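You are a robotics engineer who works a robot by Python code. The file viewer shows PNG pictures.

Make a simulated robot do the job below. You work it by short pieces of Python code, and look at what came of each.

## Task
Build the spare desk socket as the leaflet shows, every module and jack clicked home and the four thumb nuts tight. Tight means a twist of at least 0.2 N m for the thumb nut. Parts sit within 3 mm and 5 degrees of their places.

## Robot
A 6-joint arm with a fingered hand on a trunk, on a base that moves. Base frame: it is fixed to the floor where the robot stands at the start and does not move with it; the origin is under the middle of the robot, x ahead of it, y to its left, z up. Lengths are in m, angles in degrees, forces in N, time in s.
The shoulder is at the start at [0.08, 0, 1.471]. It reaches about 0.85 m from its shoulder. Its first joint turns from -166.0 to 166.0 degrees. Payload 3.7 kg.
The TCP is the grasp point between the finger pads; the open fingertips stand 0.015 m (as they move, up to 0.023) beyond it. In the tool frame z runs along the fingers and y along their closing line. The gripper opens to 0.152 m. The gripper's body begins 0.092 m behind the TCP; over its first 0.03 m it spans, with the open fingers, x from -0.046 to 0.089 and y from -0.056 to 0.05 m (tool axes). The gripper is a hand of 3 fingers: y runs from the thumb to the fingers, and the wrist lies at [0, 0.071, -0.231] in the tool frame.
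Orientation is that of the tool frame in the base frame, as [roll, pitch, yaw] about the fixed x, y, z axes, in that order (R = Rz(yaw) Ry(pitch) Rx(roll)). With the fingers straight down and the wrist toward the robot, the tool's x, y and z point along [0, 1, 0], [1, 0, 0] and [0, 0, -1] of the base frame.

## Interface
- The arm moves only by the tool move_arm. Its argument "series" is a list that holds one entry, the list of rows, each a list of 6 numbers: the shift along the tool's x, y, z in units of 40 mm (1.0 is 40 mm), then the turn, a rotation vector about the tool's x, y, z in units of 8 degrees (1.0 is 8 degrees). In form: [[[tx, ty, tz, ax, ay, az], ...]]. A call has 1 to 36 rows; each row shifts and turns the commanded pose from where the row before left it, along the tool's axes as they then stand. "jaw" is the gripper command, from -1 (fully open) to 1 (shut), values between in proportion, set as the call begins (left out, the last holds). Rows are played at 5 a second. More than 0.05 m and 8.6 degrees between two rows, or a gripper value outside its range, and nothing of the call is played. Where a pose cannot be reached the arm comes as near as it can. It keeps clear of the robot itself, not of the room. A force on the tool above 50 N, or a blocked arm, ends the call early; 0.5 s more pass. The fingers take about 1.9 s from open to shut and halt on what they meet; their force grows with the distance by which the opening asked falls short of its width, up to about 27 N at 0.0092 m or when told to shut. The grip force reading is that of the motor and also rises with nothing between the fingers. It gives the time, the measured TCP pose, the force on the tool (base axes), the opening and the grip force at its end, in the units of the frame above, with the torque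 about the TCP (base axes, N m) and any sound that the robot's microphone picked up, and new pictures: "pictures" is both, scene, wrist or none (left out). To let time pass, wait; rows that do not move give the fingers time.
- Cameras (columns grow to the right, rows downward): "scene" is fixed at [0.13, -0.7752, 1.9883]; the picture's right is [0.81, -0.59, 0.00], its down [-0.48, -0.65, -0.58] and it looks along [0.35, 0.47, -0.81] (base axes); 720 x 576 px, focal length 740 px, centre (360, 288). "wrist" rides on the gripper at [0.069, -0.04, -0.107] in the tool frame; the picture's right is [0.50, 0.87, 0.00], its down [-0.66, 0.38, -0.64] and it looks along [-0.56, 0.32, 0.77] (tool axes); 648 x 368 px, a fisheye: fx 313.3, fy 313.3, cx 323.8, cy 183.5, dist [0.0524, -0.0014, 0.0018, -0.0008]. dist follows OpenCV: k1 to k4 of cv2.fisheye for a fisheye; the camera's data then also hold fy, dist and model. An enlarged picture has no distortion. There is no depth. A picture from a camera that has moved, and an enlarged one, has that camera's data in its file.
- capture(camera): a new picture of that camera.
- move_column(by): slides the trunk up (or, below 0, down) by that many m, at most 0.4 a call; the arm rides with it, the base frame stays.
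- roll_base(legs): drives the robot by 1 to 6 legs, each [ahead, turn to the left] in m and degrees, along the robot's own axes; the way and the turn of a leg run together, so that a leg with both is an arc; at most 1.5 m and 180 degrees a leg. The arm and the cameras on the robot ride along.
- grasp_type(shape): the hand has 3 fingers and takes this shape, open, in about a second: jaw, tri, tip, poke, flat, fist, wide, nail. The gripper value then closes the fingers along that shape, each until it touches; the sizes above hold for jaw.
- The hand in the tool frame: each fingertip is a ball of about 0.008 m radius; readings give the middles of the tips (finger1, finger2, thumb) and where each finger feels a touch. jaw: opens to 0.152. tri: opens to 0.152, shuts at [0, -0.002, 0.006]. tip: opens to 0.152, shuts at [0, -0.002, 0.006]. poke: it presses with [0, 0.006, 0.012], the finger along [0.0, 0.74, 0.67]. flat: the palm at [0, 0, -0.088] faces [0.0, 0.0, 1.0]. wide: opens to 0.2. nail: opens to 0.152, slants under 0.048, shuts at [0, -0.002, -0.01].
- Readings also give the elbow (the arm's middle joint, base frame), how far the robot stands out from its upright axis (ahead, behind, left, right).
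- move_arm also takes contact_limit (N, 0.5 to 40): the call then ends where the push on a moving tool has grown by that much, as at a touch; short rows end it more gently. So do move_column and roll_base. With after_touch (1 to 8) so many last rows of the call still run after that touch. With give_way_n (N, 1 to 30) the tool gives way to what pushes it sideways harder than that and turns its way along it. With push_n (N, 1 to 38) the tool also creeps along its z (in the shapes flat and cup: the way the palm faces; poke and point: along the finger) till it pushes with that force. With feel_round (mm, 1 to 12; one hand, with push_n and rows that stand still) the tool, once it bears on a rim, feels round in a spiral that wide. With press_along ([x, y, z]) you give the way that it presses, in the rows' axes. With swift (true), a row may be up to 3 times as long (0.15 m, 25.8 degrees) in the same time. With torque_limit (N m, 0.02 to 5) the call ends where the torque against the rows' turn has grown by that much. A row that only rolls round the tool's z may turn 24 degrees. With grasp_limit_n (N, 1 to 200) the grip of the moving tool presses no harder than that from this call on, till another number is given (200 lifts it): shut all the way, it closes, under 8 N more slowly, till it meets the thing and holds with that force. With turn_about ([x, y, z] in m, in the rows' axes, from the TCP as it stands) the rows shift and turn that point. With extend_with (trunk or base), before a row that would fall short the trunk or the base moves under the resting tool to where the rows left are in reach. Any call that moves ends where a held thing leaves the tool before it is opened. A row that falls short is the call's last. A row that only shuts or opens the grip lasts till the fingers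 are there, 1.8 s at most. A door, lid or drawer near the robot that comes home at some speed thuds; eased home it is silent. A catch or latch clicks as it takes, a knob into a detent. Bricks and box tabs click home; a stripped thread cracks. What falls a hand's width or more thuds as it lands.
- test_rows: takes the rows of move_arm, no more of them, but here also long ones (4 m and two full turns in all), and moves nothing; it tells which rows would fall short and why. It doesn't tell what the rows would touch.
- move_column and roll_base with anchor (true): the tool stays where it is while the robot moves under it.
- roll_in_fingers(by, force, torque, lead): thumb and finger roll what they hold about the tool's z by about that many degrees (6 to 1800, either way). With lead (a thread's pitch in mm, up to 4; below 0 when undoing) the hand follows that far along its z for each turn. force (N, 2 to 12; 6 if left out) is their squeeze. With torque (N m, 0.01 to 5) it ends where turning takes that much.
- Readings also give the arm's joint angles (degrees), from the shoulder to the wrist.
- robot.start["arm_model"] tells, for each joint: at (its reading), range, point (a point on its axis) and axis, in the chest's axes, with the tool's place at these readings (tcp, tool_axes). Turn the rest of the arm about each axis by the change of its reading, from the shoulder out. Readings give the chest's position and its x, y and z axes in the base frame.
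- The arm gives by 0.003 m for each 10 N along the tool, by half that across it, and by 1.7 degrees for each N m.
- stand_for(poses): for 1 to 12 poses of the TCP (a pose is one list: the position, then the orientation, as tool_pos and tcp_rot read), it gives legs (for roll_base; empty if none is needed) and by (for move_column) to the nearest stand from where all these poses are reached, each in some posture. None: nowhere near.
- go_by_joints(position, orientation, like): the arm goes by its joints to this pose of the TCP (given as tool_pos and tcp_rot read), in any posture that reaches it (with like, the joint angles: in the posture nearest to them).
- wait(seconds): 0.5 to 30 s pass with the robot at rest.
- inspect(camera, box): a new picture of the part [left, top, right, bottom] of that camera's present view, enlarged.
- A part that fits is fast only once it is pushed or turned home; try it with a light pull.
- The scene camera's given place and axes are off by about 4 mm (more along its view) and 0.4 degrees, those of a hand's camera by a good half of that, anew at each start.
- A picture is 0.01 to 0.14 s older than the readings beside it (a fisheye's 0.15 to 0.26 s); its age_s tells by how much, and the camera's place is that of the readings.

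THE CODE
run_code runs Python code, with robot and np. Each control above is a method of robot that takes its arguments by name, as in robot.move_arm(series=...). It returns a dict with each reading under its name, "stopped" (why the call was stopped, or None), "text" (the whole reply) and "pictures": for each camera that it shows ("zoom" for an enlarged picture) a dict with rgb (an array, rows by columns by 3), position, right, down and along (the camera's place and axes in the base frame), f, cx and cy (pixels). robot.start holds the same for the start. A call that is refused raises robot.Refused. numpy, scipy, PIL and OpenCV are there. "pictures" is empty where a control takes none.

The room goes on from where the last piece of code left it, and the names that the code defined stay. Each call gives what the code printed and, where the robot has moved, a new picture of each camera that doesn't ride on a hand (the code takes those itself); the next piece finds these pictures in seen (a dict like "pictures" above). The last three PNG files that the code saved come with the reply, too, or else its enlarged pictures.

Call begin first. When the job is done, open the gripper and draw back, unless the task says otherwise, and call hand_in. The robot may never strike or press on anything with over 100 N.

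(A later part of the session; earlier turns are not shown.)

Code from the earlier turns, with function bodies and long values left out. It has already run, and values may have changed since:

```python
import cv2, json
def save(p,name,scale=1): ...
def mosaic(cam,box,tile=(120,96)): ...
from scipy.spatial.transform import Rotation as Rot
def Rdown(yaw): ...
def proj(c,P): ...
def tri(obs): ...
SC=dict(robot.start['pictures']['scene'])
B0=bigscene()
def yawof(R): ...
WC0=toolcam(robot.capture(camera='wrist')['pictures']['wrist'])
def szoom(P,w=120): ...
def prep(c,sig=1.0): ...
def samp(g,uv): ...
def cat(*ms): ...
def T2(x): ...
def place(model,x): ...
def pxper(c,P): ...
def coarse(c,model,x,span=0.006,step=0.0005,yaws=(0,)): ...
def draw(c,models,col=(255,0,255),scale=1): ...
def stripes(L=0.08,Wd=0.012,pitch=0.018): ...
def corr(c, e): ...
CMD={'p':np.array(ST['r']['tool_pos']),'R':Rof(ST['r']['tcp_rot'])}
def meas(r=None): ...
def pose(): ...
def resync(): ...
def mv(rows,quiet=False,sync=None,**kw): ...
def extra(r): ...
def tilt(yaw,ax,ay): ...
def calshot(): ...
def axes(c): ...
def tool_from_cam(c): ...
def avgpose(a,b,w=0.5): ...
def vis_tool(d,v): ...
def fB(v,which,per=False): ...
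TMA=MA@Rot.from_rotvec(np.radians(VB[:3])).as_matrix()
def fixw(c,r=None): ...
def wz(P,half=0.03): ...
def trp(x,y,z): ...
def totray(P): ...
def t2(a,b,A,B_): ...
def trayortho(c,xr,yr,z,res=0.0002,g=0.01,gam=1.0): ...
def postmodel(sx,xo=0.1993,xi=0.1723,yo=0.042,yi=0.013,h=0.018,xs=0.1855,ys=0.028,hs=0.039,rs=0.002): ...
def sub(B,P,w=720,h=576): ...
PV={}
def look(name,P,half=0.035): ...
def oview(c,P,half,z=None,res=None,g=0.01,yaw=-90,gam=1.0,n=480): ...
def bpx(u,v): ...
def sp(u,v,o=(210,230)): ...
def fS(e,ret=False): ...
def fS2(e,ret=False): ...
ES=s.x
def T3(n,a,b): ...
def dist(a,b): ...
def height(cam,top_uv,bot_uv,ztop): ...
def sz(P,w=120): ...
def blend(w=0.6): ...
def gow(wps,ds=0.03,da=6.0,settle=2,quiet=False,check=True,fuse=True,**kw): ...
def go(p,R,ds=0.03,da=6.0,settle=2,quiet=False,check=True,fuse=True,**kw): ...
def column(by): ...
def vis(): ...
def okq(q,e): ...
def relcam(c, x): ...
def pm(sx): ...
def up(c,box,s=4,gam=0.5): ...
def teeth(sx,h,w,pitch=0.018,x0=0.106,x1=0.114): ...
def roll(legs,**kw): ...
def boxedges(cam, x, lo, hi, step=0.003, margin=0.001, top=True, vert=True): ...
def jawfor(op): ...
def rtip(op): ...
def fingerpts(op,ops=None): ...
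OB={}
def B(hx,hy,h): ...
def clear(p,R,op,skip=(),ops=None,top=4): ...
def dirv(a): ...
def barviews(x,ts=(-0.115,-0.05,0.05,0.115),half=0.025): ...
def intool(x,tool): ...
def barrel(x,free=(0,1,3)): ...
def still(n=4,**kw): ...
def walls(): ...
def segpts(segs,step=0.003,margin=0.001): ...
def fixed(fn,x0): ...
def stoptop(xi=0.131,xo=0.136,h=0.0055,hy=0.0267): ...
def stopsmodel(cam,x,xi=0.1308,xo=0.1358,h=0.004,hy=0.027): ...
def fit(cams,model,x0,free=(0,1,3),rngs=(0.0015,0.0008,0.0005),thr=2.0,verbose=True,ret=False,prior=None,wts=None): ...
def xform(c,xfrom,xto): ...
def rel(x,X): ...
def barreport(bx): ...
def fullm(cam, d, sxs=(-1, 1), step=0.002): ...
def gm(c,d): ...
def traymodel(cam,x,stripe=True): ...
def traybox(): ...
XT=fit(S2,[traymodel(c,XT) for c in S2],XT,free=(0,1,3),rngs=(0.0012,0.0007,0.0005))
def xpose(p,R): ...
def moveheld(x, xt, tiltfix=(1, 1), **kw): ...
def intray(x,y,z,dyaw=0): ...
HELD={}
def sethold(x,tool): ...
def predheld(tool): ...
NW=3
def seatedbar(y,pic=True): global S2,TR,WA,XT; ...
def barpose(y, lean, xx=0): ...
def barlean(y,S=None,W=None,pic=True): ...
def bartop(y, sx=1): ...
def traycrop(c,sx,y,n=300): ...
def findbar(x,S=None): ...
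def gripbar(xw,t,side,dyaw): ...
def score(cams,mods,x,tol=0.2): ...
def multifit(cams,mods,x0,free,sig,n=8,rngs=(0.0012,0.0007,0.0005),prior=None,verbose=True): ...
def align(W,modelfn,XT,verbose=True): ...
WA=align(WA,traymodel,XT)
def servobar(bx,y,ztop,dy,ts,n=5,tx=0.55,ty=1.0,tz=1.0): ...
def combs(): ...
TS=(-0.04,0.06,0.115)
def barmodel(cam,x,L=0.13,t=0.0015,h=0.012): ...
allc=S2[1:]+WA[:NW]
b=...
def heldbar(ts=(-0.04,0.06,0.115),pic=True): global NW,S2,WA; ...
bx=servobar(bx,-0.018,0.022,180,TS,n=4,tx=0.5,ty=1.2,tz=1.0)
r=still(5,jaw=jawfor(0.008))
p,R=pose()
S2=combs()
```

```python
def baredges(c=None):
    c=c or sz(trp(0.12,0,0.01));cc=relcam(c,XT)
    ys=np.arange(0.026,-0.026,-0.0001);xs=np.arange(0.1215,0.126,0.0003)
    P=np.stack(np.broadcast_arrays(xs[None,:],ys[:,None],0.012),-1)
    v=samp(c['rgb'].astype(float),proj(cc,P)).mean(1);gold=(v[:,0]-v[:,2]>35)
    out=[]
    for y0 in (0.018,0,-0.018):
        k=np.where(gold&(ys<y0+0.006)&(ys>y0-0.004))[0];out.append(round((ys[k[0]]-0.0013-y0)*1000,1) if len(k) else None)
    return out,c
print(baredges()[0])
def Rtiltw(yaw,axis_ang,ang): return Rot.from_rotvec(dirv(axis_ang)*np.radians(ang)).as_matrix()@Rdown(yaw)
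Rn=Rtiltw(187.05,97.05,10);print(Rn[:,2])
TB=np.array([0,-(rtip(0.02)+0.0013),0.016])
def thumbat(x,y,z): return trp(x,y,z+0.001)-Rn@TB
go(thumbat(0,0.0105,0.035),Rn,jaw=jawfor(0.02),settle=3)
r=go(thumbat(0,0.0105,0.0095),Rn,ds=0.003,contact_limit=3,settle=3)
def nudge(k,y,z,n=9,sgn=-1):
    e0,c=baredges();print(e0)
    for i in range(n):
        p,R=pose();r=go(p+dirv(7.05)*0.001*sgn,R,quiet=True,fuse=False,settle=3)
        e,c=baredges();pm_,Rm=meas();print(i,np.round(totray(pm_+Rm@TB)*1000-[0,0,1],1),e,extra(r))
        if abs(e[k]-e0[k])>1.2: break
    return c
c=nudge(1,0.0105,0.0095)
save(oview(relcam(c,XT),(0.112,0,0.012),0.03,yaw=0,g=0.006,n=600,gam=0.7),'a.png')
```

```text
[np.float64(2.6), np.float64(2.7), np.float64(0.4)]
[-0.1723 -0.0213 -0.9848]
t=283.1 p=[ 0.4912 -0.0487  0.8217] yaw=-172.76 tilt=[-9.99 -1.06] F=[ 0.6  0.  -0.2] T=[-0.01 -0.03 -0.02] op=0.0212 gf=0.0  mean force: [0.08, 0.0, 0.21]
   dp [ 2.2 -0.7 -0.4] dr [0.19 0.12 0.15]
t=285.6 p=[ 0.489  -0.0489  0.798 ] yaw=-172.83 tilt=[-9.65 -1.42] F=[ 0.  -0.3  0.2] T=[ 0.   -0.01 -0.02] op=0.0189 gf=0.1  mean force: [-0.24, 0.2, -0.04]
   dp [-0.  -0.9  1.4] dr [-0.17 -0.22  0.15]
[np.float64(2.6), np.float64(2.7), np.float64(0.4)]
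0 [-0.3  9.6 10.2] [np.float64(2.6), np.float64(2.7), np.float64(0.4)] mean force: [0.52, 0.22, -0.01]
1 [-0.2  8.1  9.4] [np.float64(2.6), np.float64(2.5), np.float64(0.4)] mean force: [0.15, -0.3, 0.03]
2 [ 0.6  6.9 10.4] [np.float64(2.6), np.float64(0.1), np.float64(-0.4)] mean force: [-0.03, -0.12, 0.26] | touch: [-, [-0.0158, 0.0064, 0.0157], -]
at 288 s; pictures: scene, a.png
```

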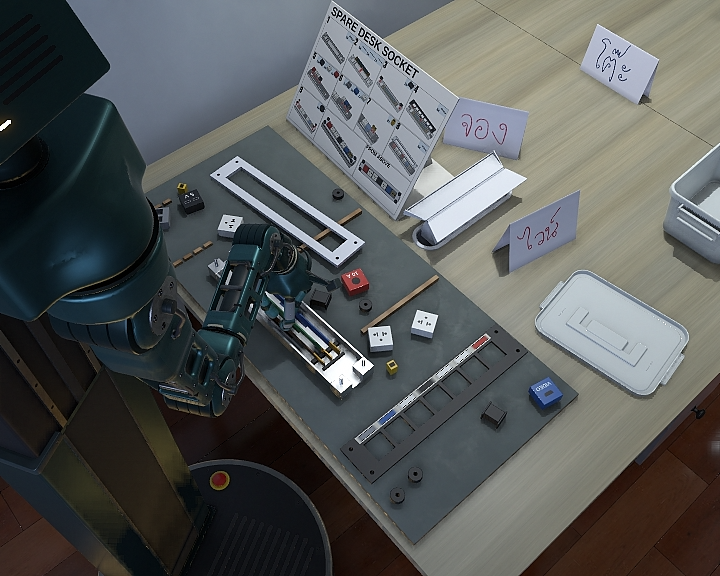

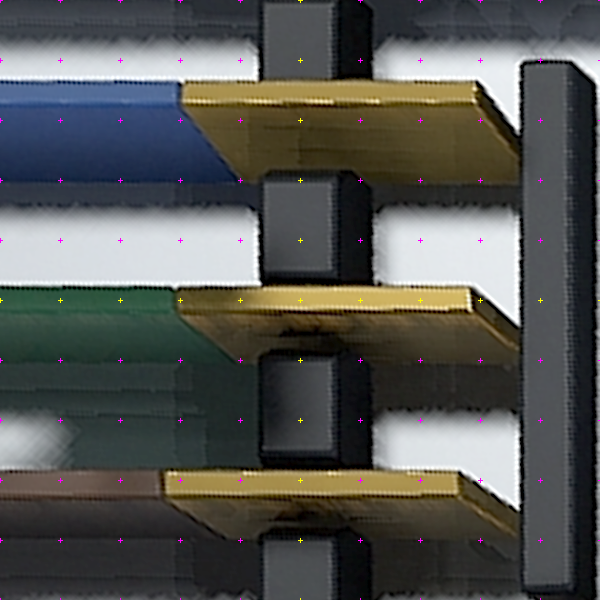

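```python
p,R=pose();go(p+[0,0,0.008]+dirv(7)*0.001,R,ds=0.002,quiet=True)
go(trp(-0.08,-0.02,0.065),160,jaw=-0.5,settle=3)
S2=[sz(trp(0.12,0,0.01))]
W=[wz(trp(-0.12,0,0.005),0.035),wz(trp(-0.15,0,0.005),0.055),wz(trp(-0.06,0,0.005),0.045)]
WA=align(W,traymodel,XT)
def seated(y,cs):
    best=None
    for pit in (0,-1.3):
      for lean in (-12,0,12):
        b=barpose(y,lean);b[5]=pit;b[2]-=pit/1.3*0.003
        ms=[barmodel(c,b) for c in cs]
        b=fit(cs,ms,b,free=(0,1,2,3,4,5),rngs=(0.0015,0.0008,0.0005),prior=(2,1,1,0.3,4,0.5),verbose=False);s=score(cs,ms,b)
        if best is None or s>best[0]: best=(s,b)
    print(round(best[0]),'lean',round(-best[1][4],1),end=' ');barreport(best[1]);return best[1]
bs=[seated(y,S2+WA) for y in (0.018,0,-0.018)]
save(np.hstack([draw(c,[place(barmodel(c,b),b) for b in bs]) for c in WA[:2]]),'a.png')
```

```text
t=291.7 p=[0.465  0.0315 0.8321] yaw=159.90 tilt=[ 0.19 -0.07] F=[0.2 0.2 0.5] T=[ 0.02  0.01 -0.01] op=0.1141 gf=0.0  mean force: [-0.29, 0.14, 0.05]
   dp [-0.2  1.9  0.1] dr [-0.07 -0.19 -0.1 ]
fit [  0.4951  -0.0505   0.7694 -83.0131   0.2457   0.153 ] n [43, 161, 70] med 0.12 mm inl 0.83
249 lean -13.2 top ends [-129.4   18.9   19.2] [130.4  20.6  11.6] bottom at combs [-109.8   16.2    7. ] [110.1  17.7   0.5]
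252 lean -0.1 top ends [-130.3   -0.8   18.2] [129.6   0.2  10.7] bottom at combs [-110.7   -0.8    5.7] [109.2   0.1  -0.7]
277 lean -0.8 top ends [-130.8  -18.    18.4] [129.1 -18.2  12.3] bottom at combs [-111.1  -18.1    6. ] [108.8 -18.3   0.8]
at 292 s; pictures: scene, a.png
```

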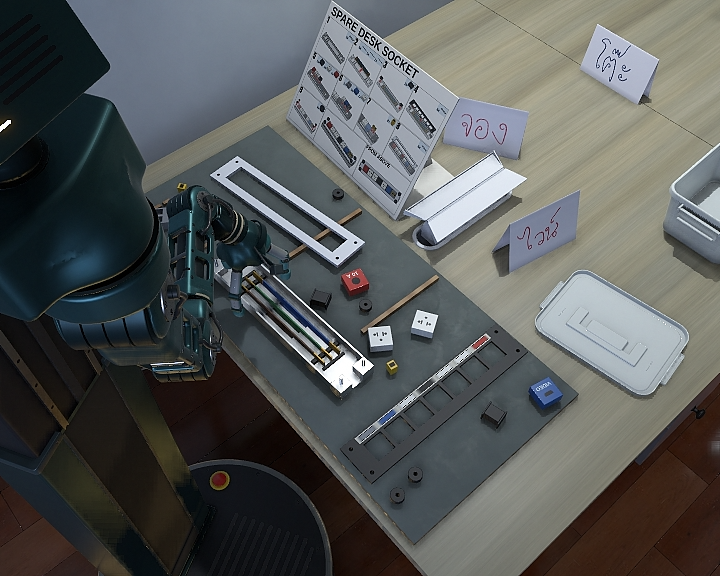

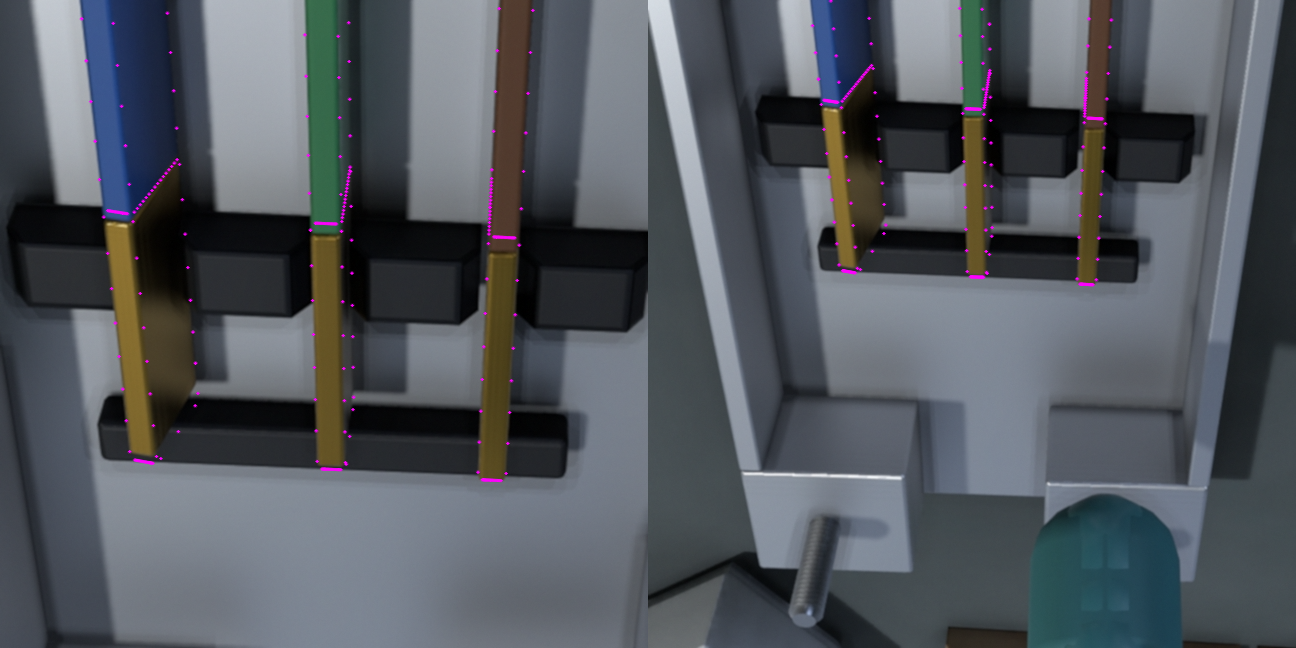

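```python
SOFF=np.array([-0.0004,0.0002,0.0013])
def sfix(c):
    c=corr(c,ES);c['position']=c['position']+SOFF;return c
def sz(P,w=120): return sfix(szoom(P,w))
SCc=sfix(SC);B0c=sfix(B0)
XT[:3]+=SOFF;TR=XT[:4].copy();OB['tray']=(TR,traybox())
TMA=Rot.from_euler('z',-0.15,degrees=True).as_matrix()@TMA;WC0['right'],WC0['down'],WC0['along']=TMA.T
def thumbat(x,y,z): return trp(x,y,z+0.0005)-Rn@TB
go(thumbat(0,0.0285,0.04),Rn,jaw=jawfor(0.02),settle=3)
r=go(thumbat(0,0.0285,0.0105),Rn,ds=0.003,contact_limit=3,settle=3)
c=nudge(0,0.0285,0.0105)
p,R=pose();go(p+[0,0,0.008]+dirv(7)*0.0005,R,ds=0.002,quiet=True)
go(trp(-0.08,-0.02,0.065),160,jaw=-0.5,settle=3)
print(baredges()[0])
S2=combs()
```

```text
t=293.7 p=[ 0.5042 -0.0448  0.8259] yaw=-173.20 tilt=[-9.88 -1.18] F=[ 0.8  0.1 -0.6] T=[0.02 0.02 0.03] op=0.0255 gf=1.8  mean force: [0.08, -0.26, 0.31]
   dp [-2.3  0.8 -2. ] dr [-0.   -0.   -0.25]
t=296.6 p=[ 0.5074 -0.0462  0.7987] yaw=-173.20 tilt=[-9.88 -1.18] F=[-0.1  0.3  0.8] T=[-0.03  0.01  0.01] op=0.0218 gf=0.1  mean force: [-0.64, -0.05, 0.51] | touch: [-, -, [0.0002, -0.0269, 0.006]]
   dp [ 0.9 -0.6  0.3] dr [-0.   -0.   -0.25]
[np.float64(2.5), np.float64(0.1), np.float64(0.4)]
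0 [ 0.8 29.2 10.6] [np.float64(2.5), np.float64(0.1), np.float64(0.4)] mean force: [-1.33, -0.2, 1.03] | touch: [-, -, [-0.0004, -0.0271, 0.0057]]
1 [-0.2 28.2 10.4] [np.float64(2.5), np.float64(0.1), np.float64(0.4)] mean force: [-1.27, -0.21, 1.94] | touch: [-, -, [0.0002, -0.0281, 0.0056]]
2 [ 1.4 26.7 10.6] [np.float64(2.4), np.float64(0.1), np.float64(0.4)] mean force: [-1.16, -0.32, 0.95] | touch: [-, -, [0.0007, -0.0292, 0.006]]
3 [ 0.2 24.   9.2] [np.float64(2.4), np.float64(0.1), np.float64(0.4)] mean force: [-0.17, 0.46, 0.31]
4 [ 1.7 24.   9.7] [np.float64(2.4), np.float64(0.1), np.float64(0.4)] mean force: [-0.19, 0.12, 0.04]
5 [ 1.3 22.6  8.7] [np.float64(0.2), np.float64(0.1), np.float64(0.4)] mean force: [-0.24, -0.06, -0.06]
t=305.2 p=[0.4639 0.0279 0.8343] yaw=159.90 tilt=[-0.07 -0.19] F=[-0.1  0.3  0.2] T=[-0.02 -0.03 -0.02] op=0.1144 gf=0.0  mean force: [-0.27, 0.41, 0.39]
   dp [-0.9 -1.9  1. ] dr [-0.19  0.07 -0.1 ]
[np.float64(0.2), np.float64(0.1), np.float64(0.4)]
at 305 s; pictures: scene, a.png, b.png
```

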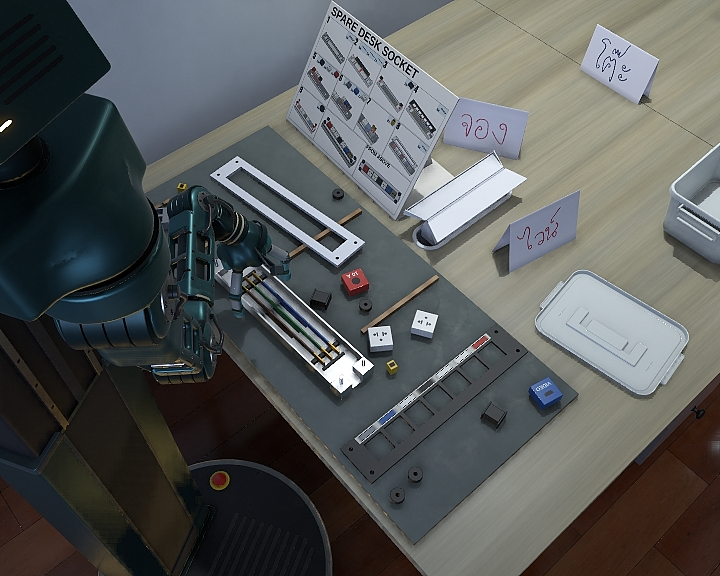

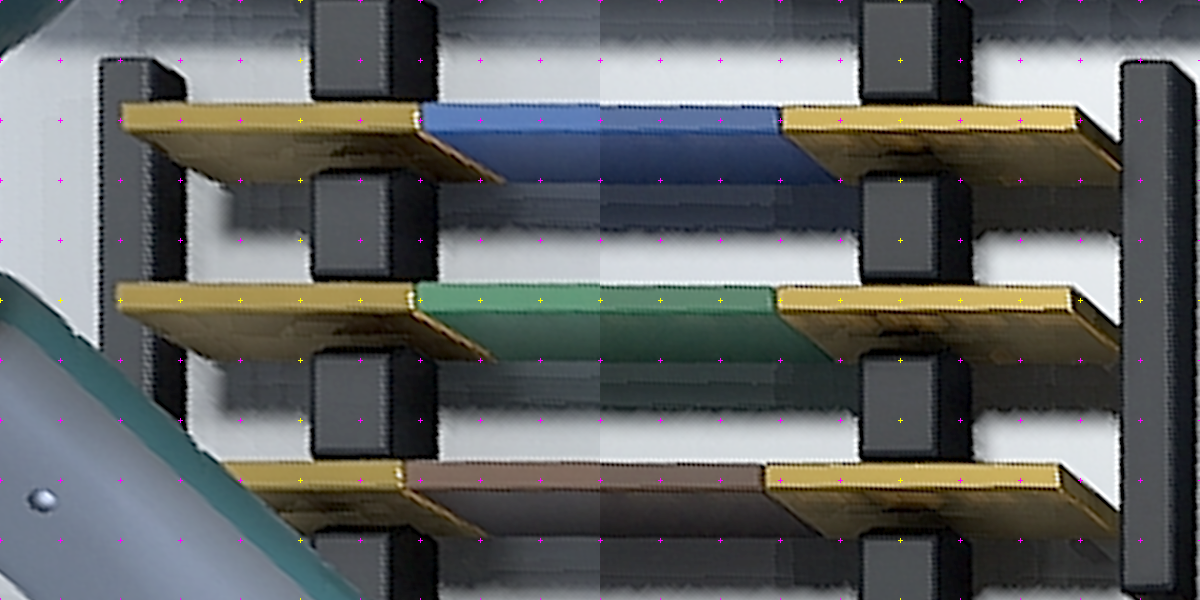

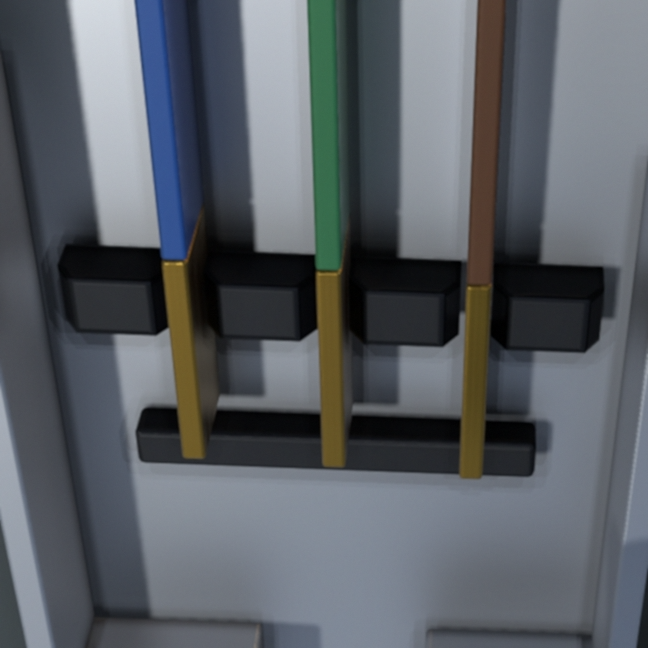

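```python
G1=np.array([0.5733,-0.0474,0.7776])
go((0.555,-0.115,0.84),150,settle=3,quiet=True);ga=look('grom1',G1-[0,0,0.008],0.028)
go((0.572,-0.047,0.825),185,settle=3,quiet=True);gb=look('grom1',G1-[0,0,0.008],0.028)
save(np.hstack([(255*(c['rgb']/255.)**0.6).astype(np.uint8) for c in (ga,gb)]),'a.png')
```

```text
at 309 s; pictures: scene, a.png
```

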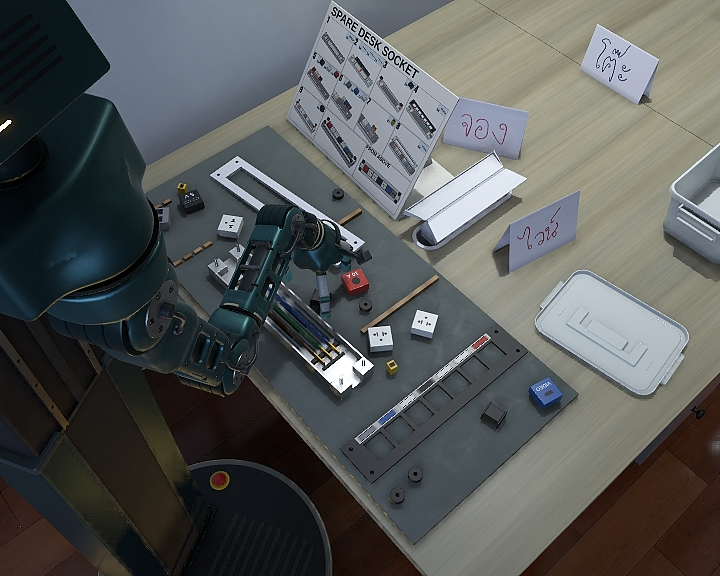

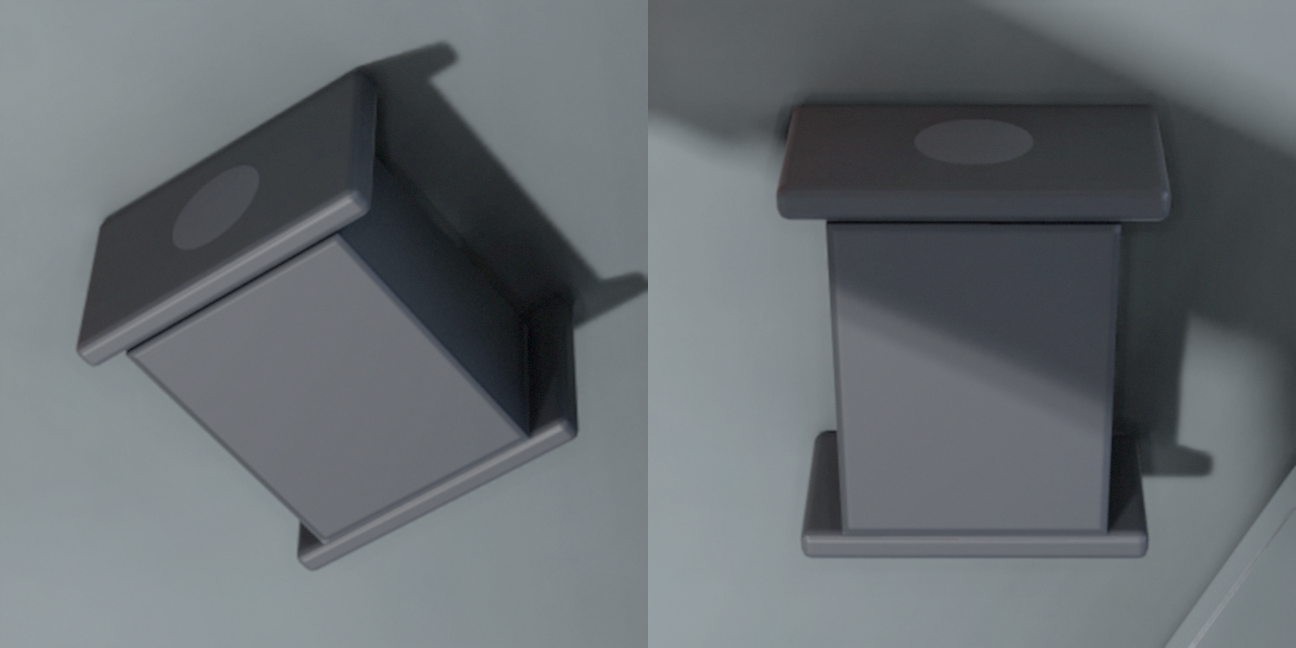

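```python
def grommodel(cam,x,d=(0.0148,0.012,0.0173,0.0168,0.018)):
    bl,bw,fl,fw,h=d
    p,R=T2(x[:6]);cp=R.T@(cam['position']-p)
    segs=[((-bl,s*bw,0),(bl,s*bw,0)) for s in (-1,1)]
    for s in (-1,1):
        segs+=[((s*fl,-fw,0),(s*fl,fw,0)),((s*bl,-fw,0),(s*bl,fw,0))]+[((s*bl,t*fw,0),(s*fl,t*fw,0)) for t in (-1,1)]
        if s*cp[0]>0.022:
            segs+=[((s*fl,-fw,-h),(s*fl,fw,-h))]+[((s*fl,t*fw,0),(s*fl,t*fw,-h)) for t in (-1,1)]
        if s*cp[0]<0.008:
            for t in (-1,1):
                if t*cp[1]>-0.01: segs+=[((s*bl,t*fw,0),(s*bl,t*fw,-h))]
    return segpts(segs,0.001,0.0008)
cs=PV['grom1'];x=np.r_[G1,125,0,0]
for c in cs: 
    xx=coarse(c,grommodel(c,x),x,0.002,0.00025);fit([c],grommodel(c,xx),xx,rngs=(0.001,0.0005),thr=1.0)
d0=np.array([0.0148,0.012,0.0173,0.0168,0.018]);ims=[]
for c in cs[2:]:
    xx=coarse(c,grommodel(c,x),x,0.002,0.00025)
    xx=fit([c],fixed(lambda v,c=c:grommodel(c,x,v[6:11]),np.r_[xx,d0]),np.r_[xx,d0],free=(0,1,3,6,7,8,9,10),rngs=(0.0015,0.0008,0.0005),thr=1.0)
    ims.append(draw(dict(c,rgb=(255*(c['rgb']/255.)**0.6).astype(np.uint8)),place(grommodel(c,x,xx[6:]),xx[:6])))
save(np.hstack(ims),'a.png')
print(tri([(cs[2],(338,233)),(cs[3],(1122-648,224))]),tri([(cs[2],(362,66)),(cs[3],(1159-648,105))]),tri([(cs[2],(216,207)),(cs[3],(974-648,142))]))
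```

```text
fit [  0.5732  -0.0473   0.7776 124.8132   0.       0.    ] n [246] med 0.06 mm inl 0.67
fit [  0.5738  -0.0477   0.7776 124.8571   0.       0.    ] n [216] med 0.08 mm inl 0.84
fit [  0.5719  -0.0455   0.7776 124.3257   0.       0.    ] n [239] med 0.15 mm inl 0.72
fit [  0.5723  -0.0472   0.7776 125.1212   0.       0.    ] n [254] med 0.11 mm inl 0.78
fit [  0.5723  -0.0456   0.7776 124.9296   0.       0.       0.0151   0.0122   0.0176   0.0176   0.0199] n [254] med 0.03 mm inl 0.96
fit [  0.5724  -0.0473   0.7776 124.8964   0.       0.       0.015    0.0121   0.0175   0.0159   0.0195] n [298] med 0.04 mm inl 0.99
(array([ 0.571 , -0.0666,  0.7794]), [0.52, 0.52]) (array([ 0.5694, -0.0714,  0.7608]), [0.42, 0.42]) (array([ 0.5827, -0.0622,  0.77  ]), [0.5, 0.5])
at 309 s; pictures: a.png
```

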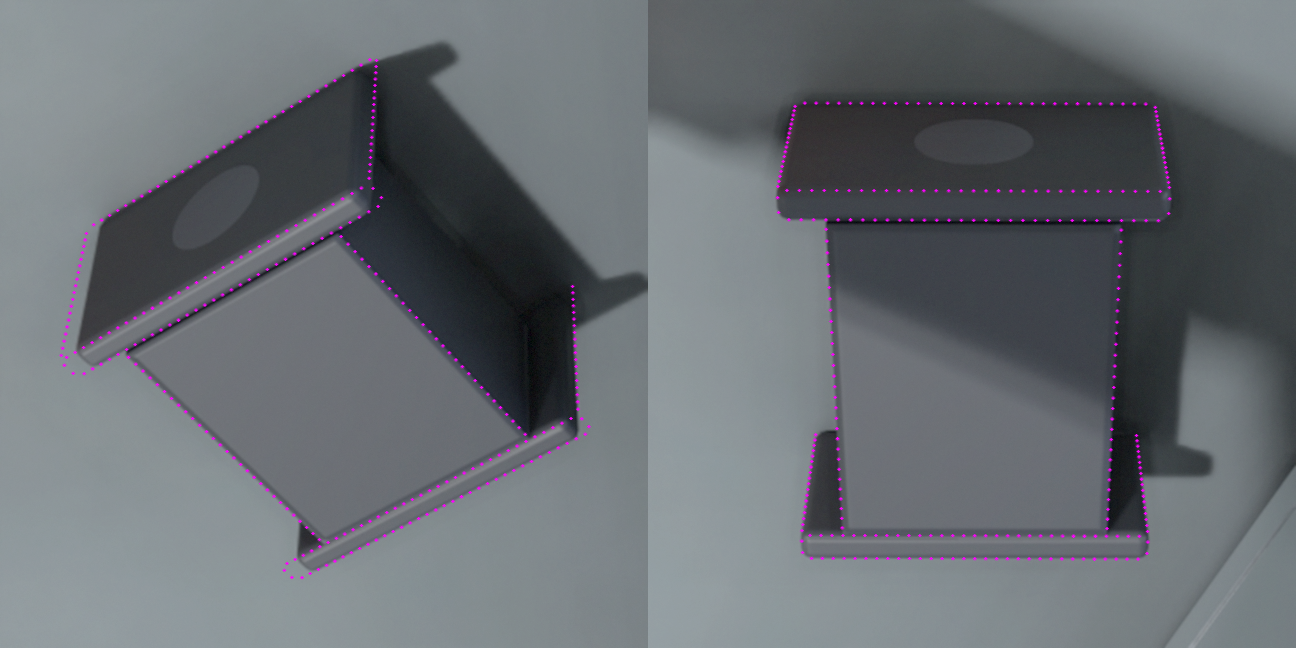

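```python
ims=[]
for box in ([372,190,432,238],):
    pass
Ml=mosaic('scene',[300,60,420,156]);Ml2=mosaic('scene',[330,110,450,206])
def g_(a,gm=0.6): return (255*(a/255.)**gm).astype(np.uint8)
def crop(M,o,cx,cy,h=14,s=4):
    x=int((cx-o[0])*6);y=int((cy-o[1])*6);h*=3
    return cv2.resize(g_(M[y-h:y+h,x-h:x+h]),None,fx=s,fy=s,interpolation=cv2.INTER_CUBIC)
a=[crop(Ml,(300,60),381.3,77.5),crop(Ml,(300,60),401,105),crop(Ml,(300,60),410.7,85.5,14)]
b=[crop(Ml,(300,60),393.5,122),crop(Ml2,(330,110),393.5,194.5),crop(Ml2,(330,110),351,154.5)]
save(np.vstack([np.hstack(a),np.hstack(b)]),'a.png',1.3)
```

```text
at 309 s; pictures: a.png
```

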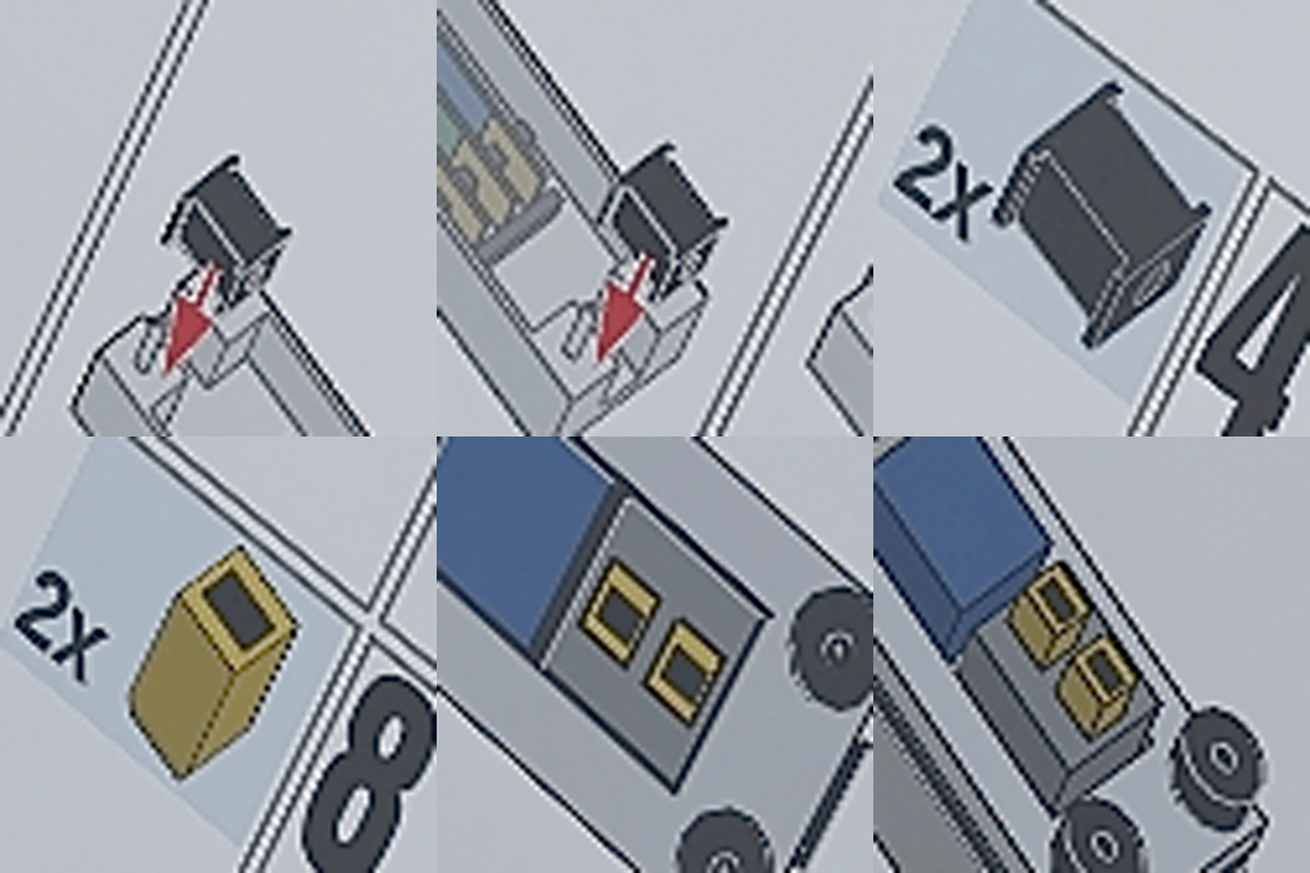

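```python
GD=(0.0147,0.0119,0.0172,0.0157,0.0195)
def gmod(c,x): return grommodel(c,x,GD)
def findobj(modelfn,x,half=0.03,dz=-0.006,free=(0,1,3),span=0.003,thr=1.0,yaws=(0,),name='a.png',gam=0.7,prior=None):
    x=np.r_[x,0,0][:6];c=wz(x[:3]+[0,0,dz],half)
    if span: x=coarse(c,modelfn(c,x),x,span,span/12,yaws=yaws)
    x=fit([c],modelfn(c,x),x,free=free,rngs=(0.0012,0.0007,0.0005),thr=thr,prior=prior)
    if name: save(draw(dict(c,rgb=g_(c['rgb'],gam)),place(modelfn(c,x),x)),name)
    t=c['tool'];print('TCP in object frame',np.round(T2(x)[1].T@(t[0]-x[:3])*1000,2),'yaw diff %.2f'%((yawof(t[1])-x[3])%360))
    return x,t
def fuse(t,w=0.7): CMD['p'],CMD['R']=avgpose(pose(),t,w)
xg,t=findobj(gmod,[0.5724,-0.0473,0.780,124.9],free=(0,1,2,3))
xg,t=findobj(gmod,[0.5724,-0.0473,0.780,124.9]);fuse(t)
g=xg[:3]-dirv(xg[3])*0.0037+[0,0,0.0025]
OB['red']=([0.6545,-0.0575,0.7855,-10],B(.0215,.0215,.025));OB['nut1']=([0.6367,-0.114,0.773,0],B(.013,.013,.012));OB.pop('jack2',None)
print(clear(g,xg[3]+60,0.048))
go(g+[0,0,0.02],xg[3]+60,jaw=jawfor(0.048),ds=0.008,settle=3,quiet=True)
go(g,xg[3]+60,ds=0.005,settle=3,contact_limit=3.5)
xg,t=findobj(gmod,xg,name='b.png')
```

```text
fit [  0.5732  -0.0485   0.7802 124.9322   0.       0.    ] n [286] med 0.06 mm inl 0.99
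TCP in object frame [ 1.72  1.99 43.36] yaw diff 60.05
fit [  0.5731  -0.0484   0.78   124.9362   0.       0.    ] n [285] med 0.06 mm inl 0.99
TCP in object frame [ 1.63  2.   43.56] yaw diff 60.04
[(6.7, 'tray', 'f1'), (9.6, 'red', 'th'), (42.9, 'plate', 'th'), (46.4, 'nut1', 'th')]
t=312.6 p=[ 0.5751 -0.051   0.7831] yaw=-175.00 tilt=[-0.01  0.1 ] F=[0.2 0.1 0.4] T=[ 0.01 -0.03 -0.01] op=0.0489 gf=0.1  mean force: [0.07, 0.04, -0.16]
   dp [-0.1  0.4  0.6] dr [0.1  0.01 0.06]
fit [  0.5718  -0.0471   0.78   124.7428   0.       0.    ] n [284] med 0.12 mm inl 0.92
TCP in object frame [-4.21 -0.13  2.87] yaw diff 60.24
at 313 s; pictures: scene, a.png, b.png
```

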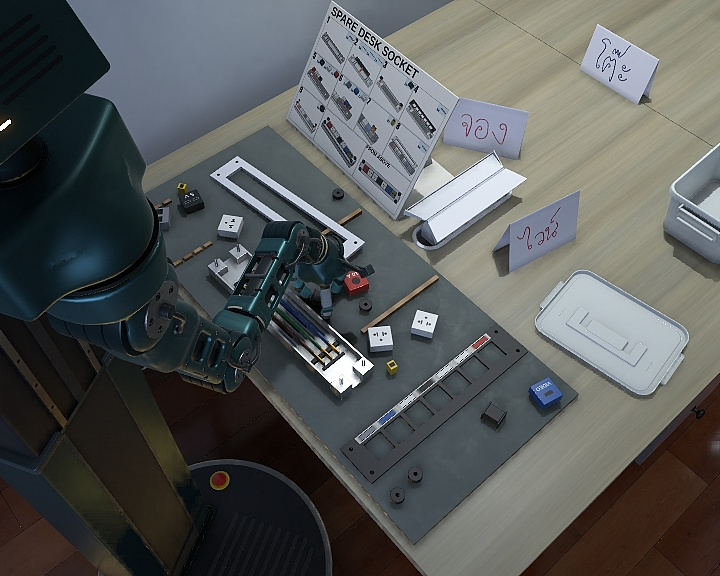

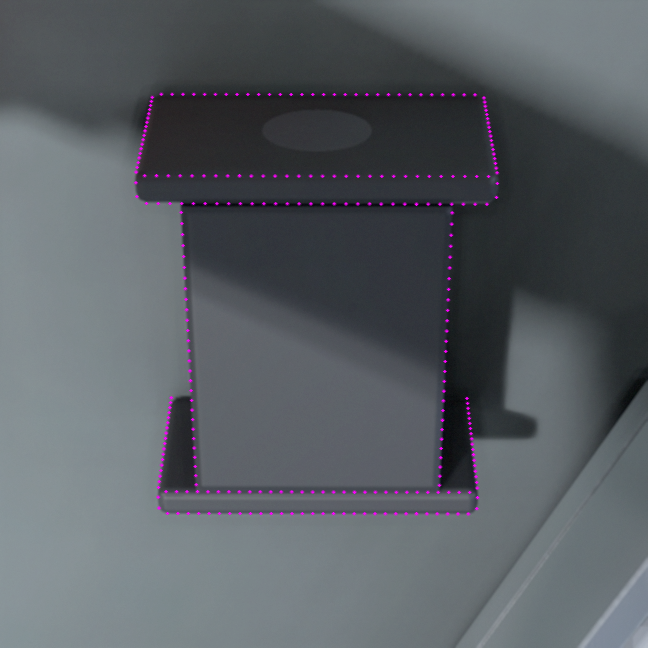

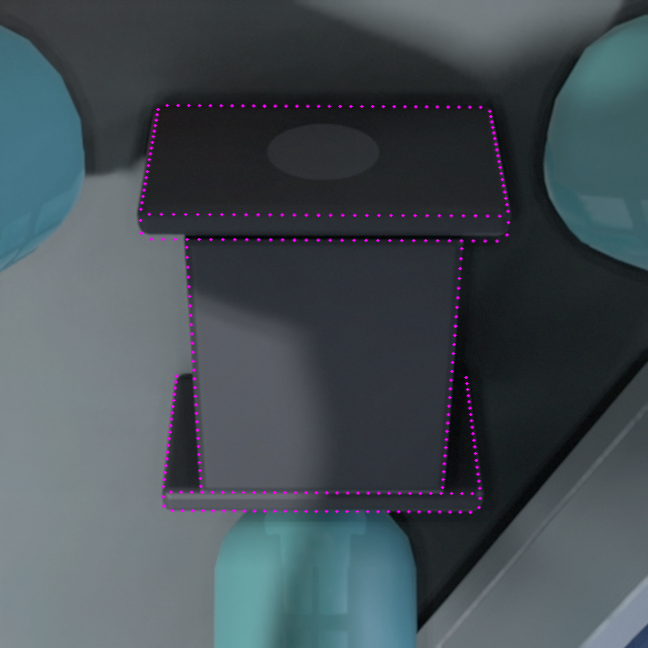

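```python
p,R=pose();go(p+R@(np.array([-0.866,0.5,0])*0.0022+np.array([0.5,0.866,0])*0.0008),R,settle=3,fuse=False)
xg,t=findobj(gmod,xg,name=None)
for op in (0.043,0.039):
    r=still(4,jaw=jawfor(op),grasp_limit_n=5);print(r['fingertips'])
r=still(6,jaw=1,grasp_limit_n=5);print(r['fingertips'])
xg,t=findobj(gmod,xg,name='b.png')
def touches(r):
    import re
    l=[l for l in r['text'].split('\n') if l.startswith('touch')]
    return None if not l else eval(l[0].split(':',1)[1].replace('-,','None,').replace(' -]',' None]'))
TT=[touches(still(1,quiet=True)) for i in range(6)];print(np.mean([t_ for t_ in TT if None not in t_],0))
```

```text
t=313.5 p=[ 0.5747 -0.0503  0.7825] yaw=-175.00 tilt=[-0.01  0.1 ] F=[ 0.   0.1 -0.2] T=[0.   0.01 0.04] op=0.0489 gf=0.1  mean force: [-0.3, 0.05, 0.15]
   dp [ 1.5 -0.5 -0.4] dr [0.04 0.   0.03]
fit [  0.5746  -0.0486   0.78   125.0042   0.       0.    ] n [285] med 0.07 mm inl 0.91
TCP in object frame [-0.75  0.48  2.04] yaw diff 59.97
t=314.7 p=[ 0.5747 -0.0504  0.7826] yaw=-175.00 tilt=[-0.01  0.1 ] F=[-0.3  0.1 -0.8] T=[ 0.02  0.   -0.01] op=0.0418 gf=0.1  mean force: [-0.09, 0.01, 0.29]
   dp [ 1.5 -0.6 -0.3] dr [0.04 0.   0.03]
[[0.0245, 0.016, 0.0064], [-0.025, 0.0151, 0.0063], [0.0005, -0.0297, 0.0055]]
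t=315.7 p=[ 0.5747 -0.0504  0.7826] yaw=-175.00 tilt=[-0.01  0.1 ] F=[-0.1  0.1  0.7] T=[-0.02 -0.03 -0.01] op=0.0385 gf=0.1  mean force: [0.11, 0.04, -0.08]
   dp [ 1.5 -0.6 -0.3] dr [0.04 0.   0.03]
[[0.0247, 0.0131, 0.0064], [-0.0238, 0.0141, 0.006], [-0.0002, -0.0284, 0.0069]]
t=317.7 p=[ 0.5747 -0.0504  0.7825] yaw=-175.00 tilt=[-0.01  0.1 ] F=[-0.2  0.3 -0.5] T=[ 0.02  0.02 -0.02] op=0.0264 gf=4.5  mean force: [0.23, -0.02, 0.15] | touch: [[0.0161, 0.0057, 0.0058], [-0.0117, 0.0062, 0.0069], [0.0033, -0.0148, 0.0058]]
   dp [ 1.5 -0.6 -0.4] dr [0.04 0.   0.03]
[[0.0187, 0.011, 0.0055], [-0.0166, 0.01, 0.006], [0.0008, -0.0209, 0.0057]]
fit [  0.5766  -0.0523   0.78   124.8065   0.       0.    ] n [186] med 0.10 mm inl 0.63
TCP in object frame [3.37 0.09 2.04] yaw diff 60.16
[[ 0.0163  0.0047  0.0061]
 [-0.011   0.0062  0.0059]
 [ 0.0029 -0.015   0.006 ]]
at 320 s; pictures: scene, b.png
```

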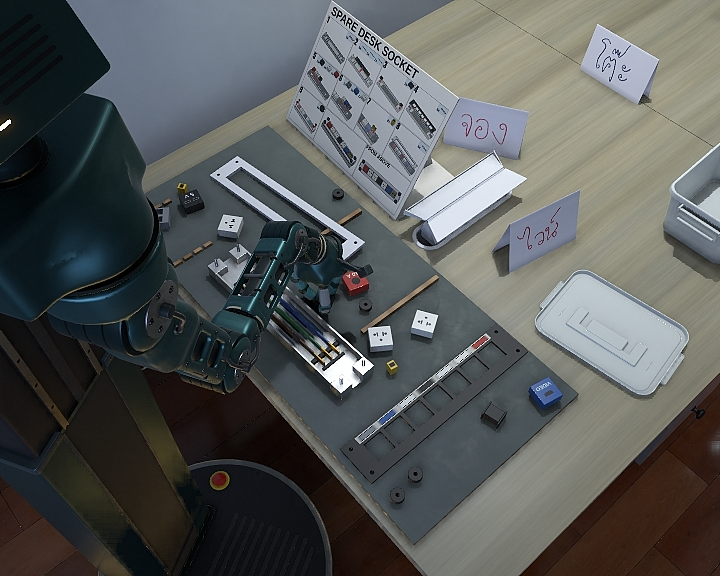

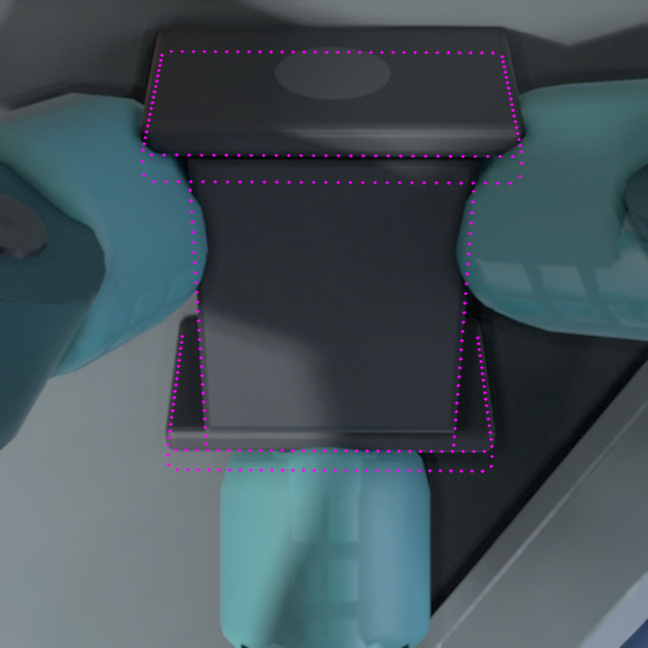

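```python
xg0=xg.copy();xg0[:3]-=dirv(xg[3])*0.0026
xg,t=findobj(gmod,xg0,span=0.0012,name='b.png');sethold(xg,t);print(HELD['p'])
TTm=np.mean([t_ for t_ in TT if None not in t_],0)
u=np.array([0.866,-0.5,0]);vv=np.array([0.5,0.866,0])
print('fit radial/lateral',HELD['p']@u,HELD['p']@vv,'touch',TTm[1]@u+0.0172,(TTm[0]@vv+TTm[2]@vv)/2)
fuse(t)
p,R=pose();go(p+[0,0,0.012],R,ds=0.004,quiet=True)
xh=predheld(pose())
moveheld(xh,[0.566,-0.012,0.792,97,0,0],tiltfix=(0,0),ds=0.008,da=4,quiet=True)
xh=predheld(pose())
moveheld(xh,[0.566,-0.012,0.7795,97,0,0],tiltfix=(0,0),ds=0.002,contact_limit=2.5)
r=still(5,jaw=jawfor(0.05))
p,R=pose();go(p+[0,0,0.035],R,ds=0.008,quiet=True)
go((0.58,-0.010,0.815),187,jaw=jawfor(0.05),settle=3)
xg,t=findobj(gmod,[0.566,-0.012,0.780,97])
```

```text
fit [  0.578   -0.0543   0.78   124.8452   0.       0.    ] n [270] med 0.08 mm inl 0.95
TCP in object frame [5.84 0.08 2.04] yaw diff 60.12
[ 0.005 -0.003  0.002]
fit radial/lateral 0.0058450088203971145 -6.409182276636636e-05 touch 0.004545133333333333 0.0003514833333333328
t=324.6 p=[ 0.5685 -0.0065  0.7872] yaw=157.10 tilt=[ 0.11 -0.26] F=[1.1 0.3 1.5] T=[-0.03  0.04  0.  ] op=0.0269 gf=4.7 STOP:stopped in row 6: the force on the tool changed by as much as was asked; the commanded pose now lies on the row's line, as far along as the tool got touch: [[0.0213, 0.0108, 0.0039], [-0.0114, 0.006, 0.0053], [0.0032, -0.0145, 0.0058]] | stopped in row 6: the force on the tool changed by as much as was asked; the commanded pose now lies on the row's line, as far along as the tool got
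   (resync) dp [ 3.3 -0.3  5.7]
t=327.1 p=[ 0.5714 -0.0033  0.7927] yaw=157.30 tilt=[0.45 0.03] F=[10.5  4.3  5.1] T=[-0.09  0.13  0.13] op=0.0508 gf=0.1  mean force: [6.25, 2.27, 3.6] | touch: [[0.0379, 0.0247, 0.0029], -, -]
   dp [2.9 3.2 5.5] dr [ 0.29 -0.34  0.2 ]
t=330.3 p=[ 0.5793 -0.008   0.8159] yaw=-173.20 tilt=[0.08 0.21] F=[-0.1  0.1 -0.4] T=[-0.02 -0.02 -0.04] op=0.0499 gf=0.0  mean force: [-0.02, 0.21, 0.37]
   dp [-0.7  2.   0.9] dr [ 0.21 -0.08 -0.2 ]
fit [ 0.5695 -0.0152  0.78   94.5447  0.      0.    ] n [227] med 0.17 mm inl 0.81
TCP in object frame [ 6.25 -9.92 36.13] yaw diff 92.28
at 330 s; pictures: scene, b.png, a.png
```

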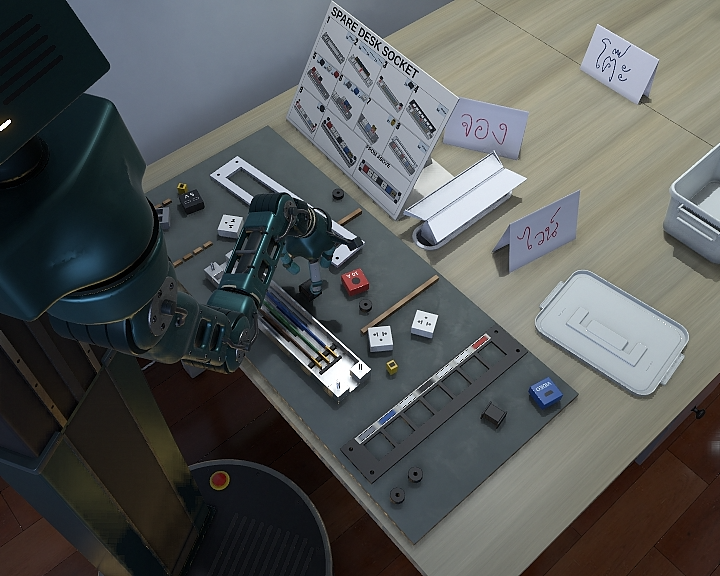

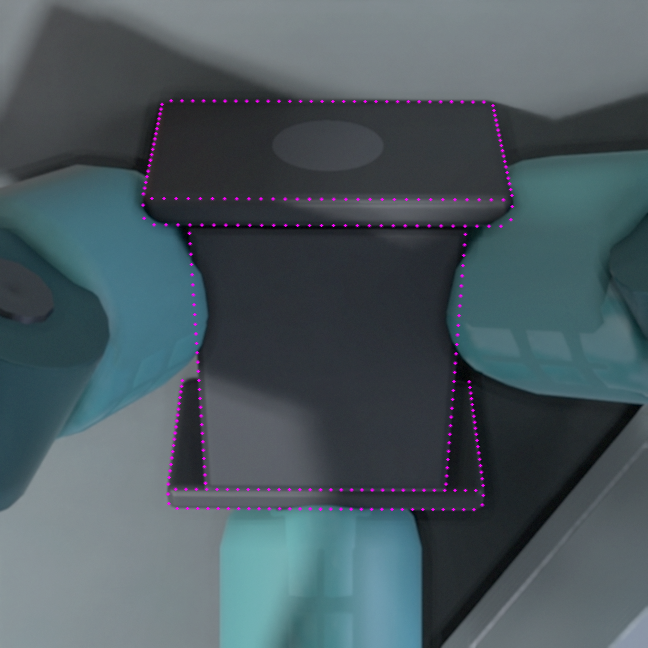

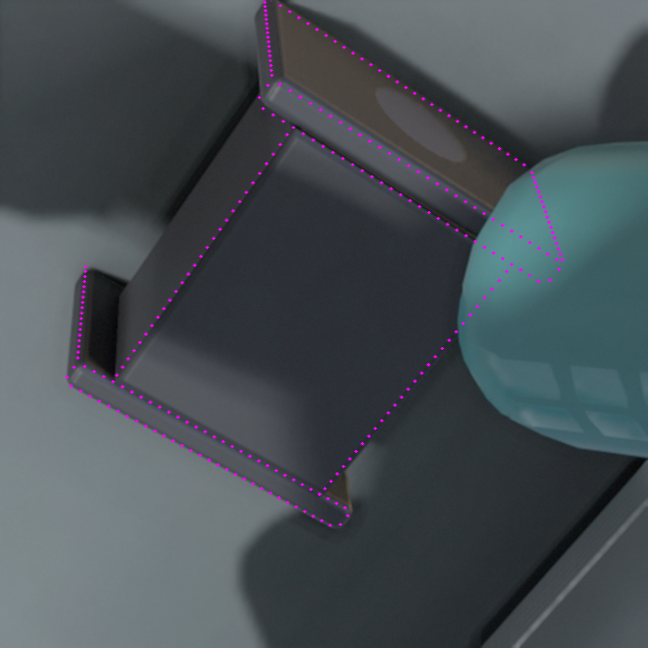

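```python
def findtray(modelfn=None,span=0.012,yaws=(-1,0,1)):
    global XT,TR,S2
    modelfn=modelfn or traymodel
    S2=[sz(trp(-0.12,0,0.01)),sz(trp(0.12,0,0.01))];c=S2[1]
    m=modelfn(c,XT);k=m[0][:,0]>0.03;m=(m[0][k]-[0.15,0,0],m[1][k])
    x=XT.copy();x[:3]=trp(0.15,0,0)
    x=coarse(c,m,x,span,0.0006,yaws=yaws);x[:3]-=T2(x)[1]@[0.15,0,0]
    x=fit([c],modelfn(c,x),x,rngs=(0.002,0.001,0.0005))
    XT=fit(S2,[modelfn(c,x) for c in S2],x,rngs=(0.001,0.0007,0.0005));TR=XT[:4].copy();OB['tray']=(TR,OB['tray'][1])
    save(np.hstack([draw(c,[place(modelfn(c,XT),XT)]) for c in S2]),'c.png')
findtray(yaws=(-2,-1,0,1,2))
print(baredges()[0]);S2=combs()
```

```text
fit [  0.4847  -0.0506   0.7683 -82.6538   0.       0.    ] n [470] med 0.11 mm inl 0.82
fit [  0.4847  -0.0505   0.7683 -82.6592   0.       0.    ] n [339, 471] med 0.13 mm inl 0.82
[np.float64(0.3), np.float64(0.2), np.float64(0.5)]
at 330 s; pictures: c.png, a.png, b.png
```

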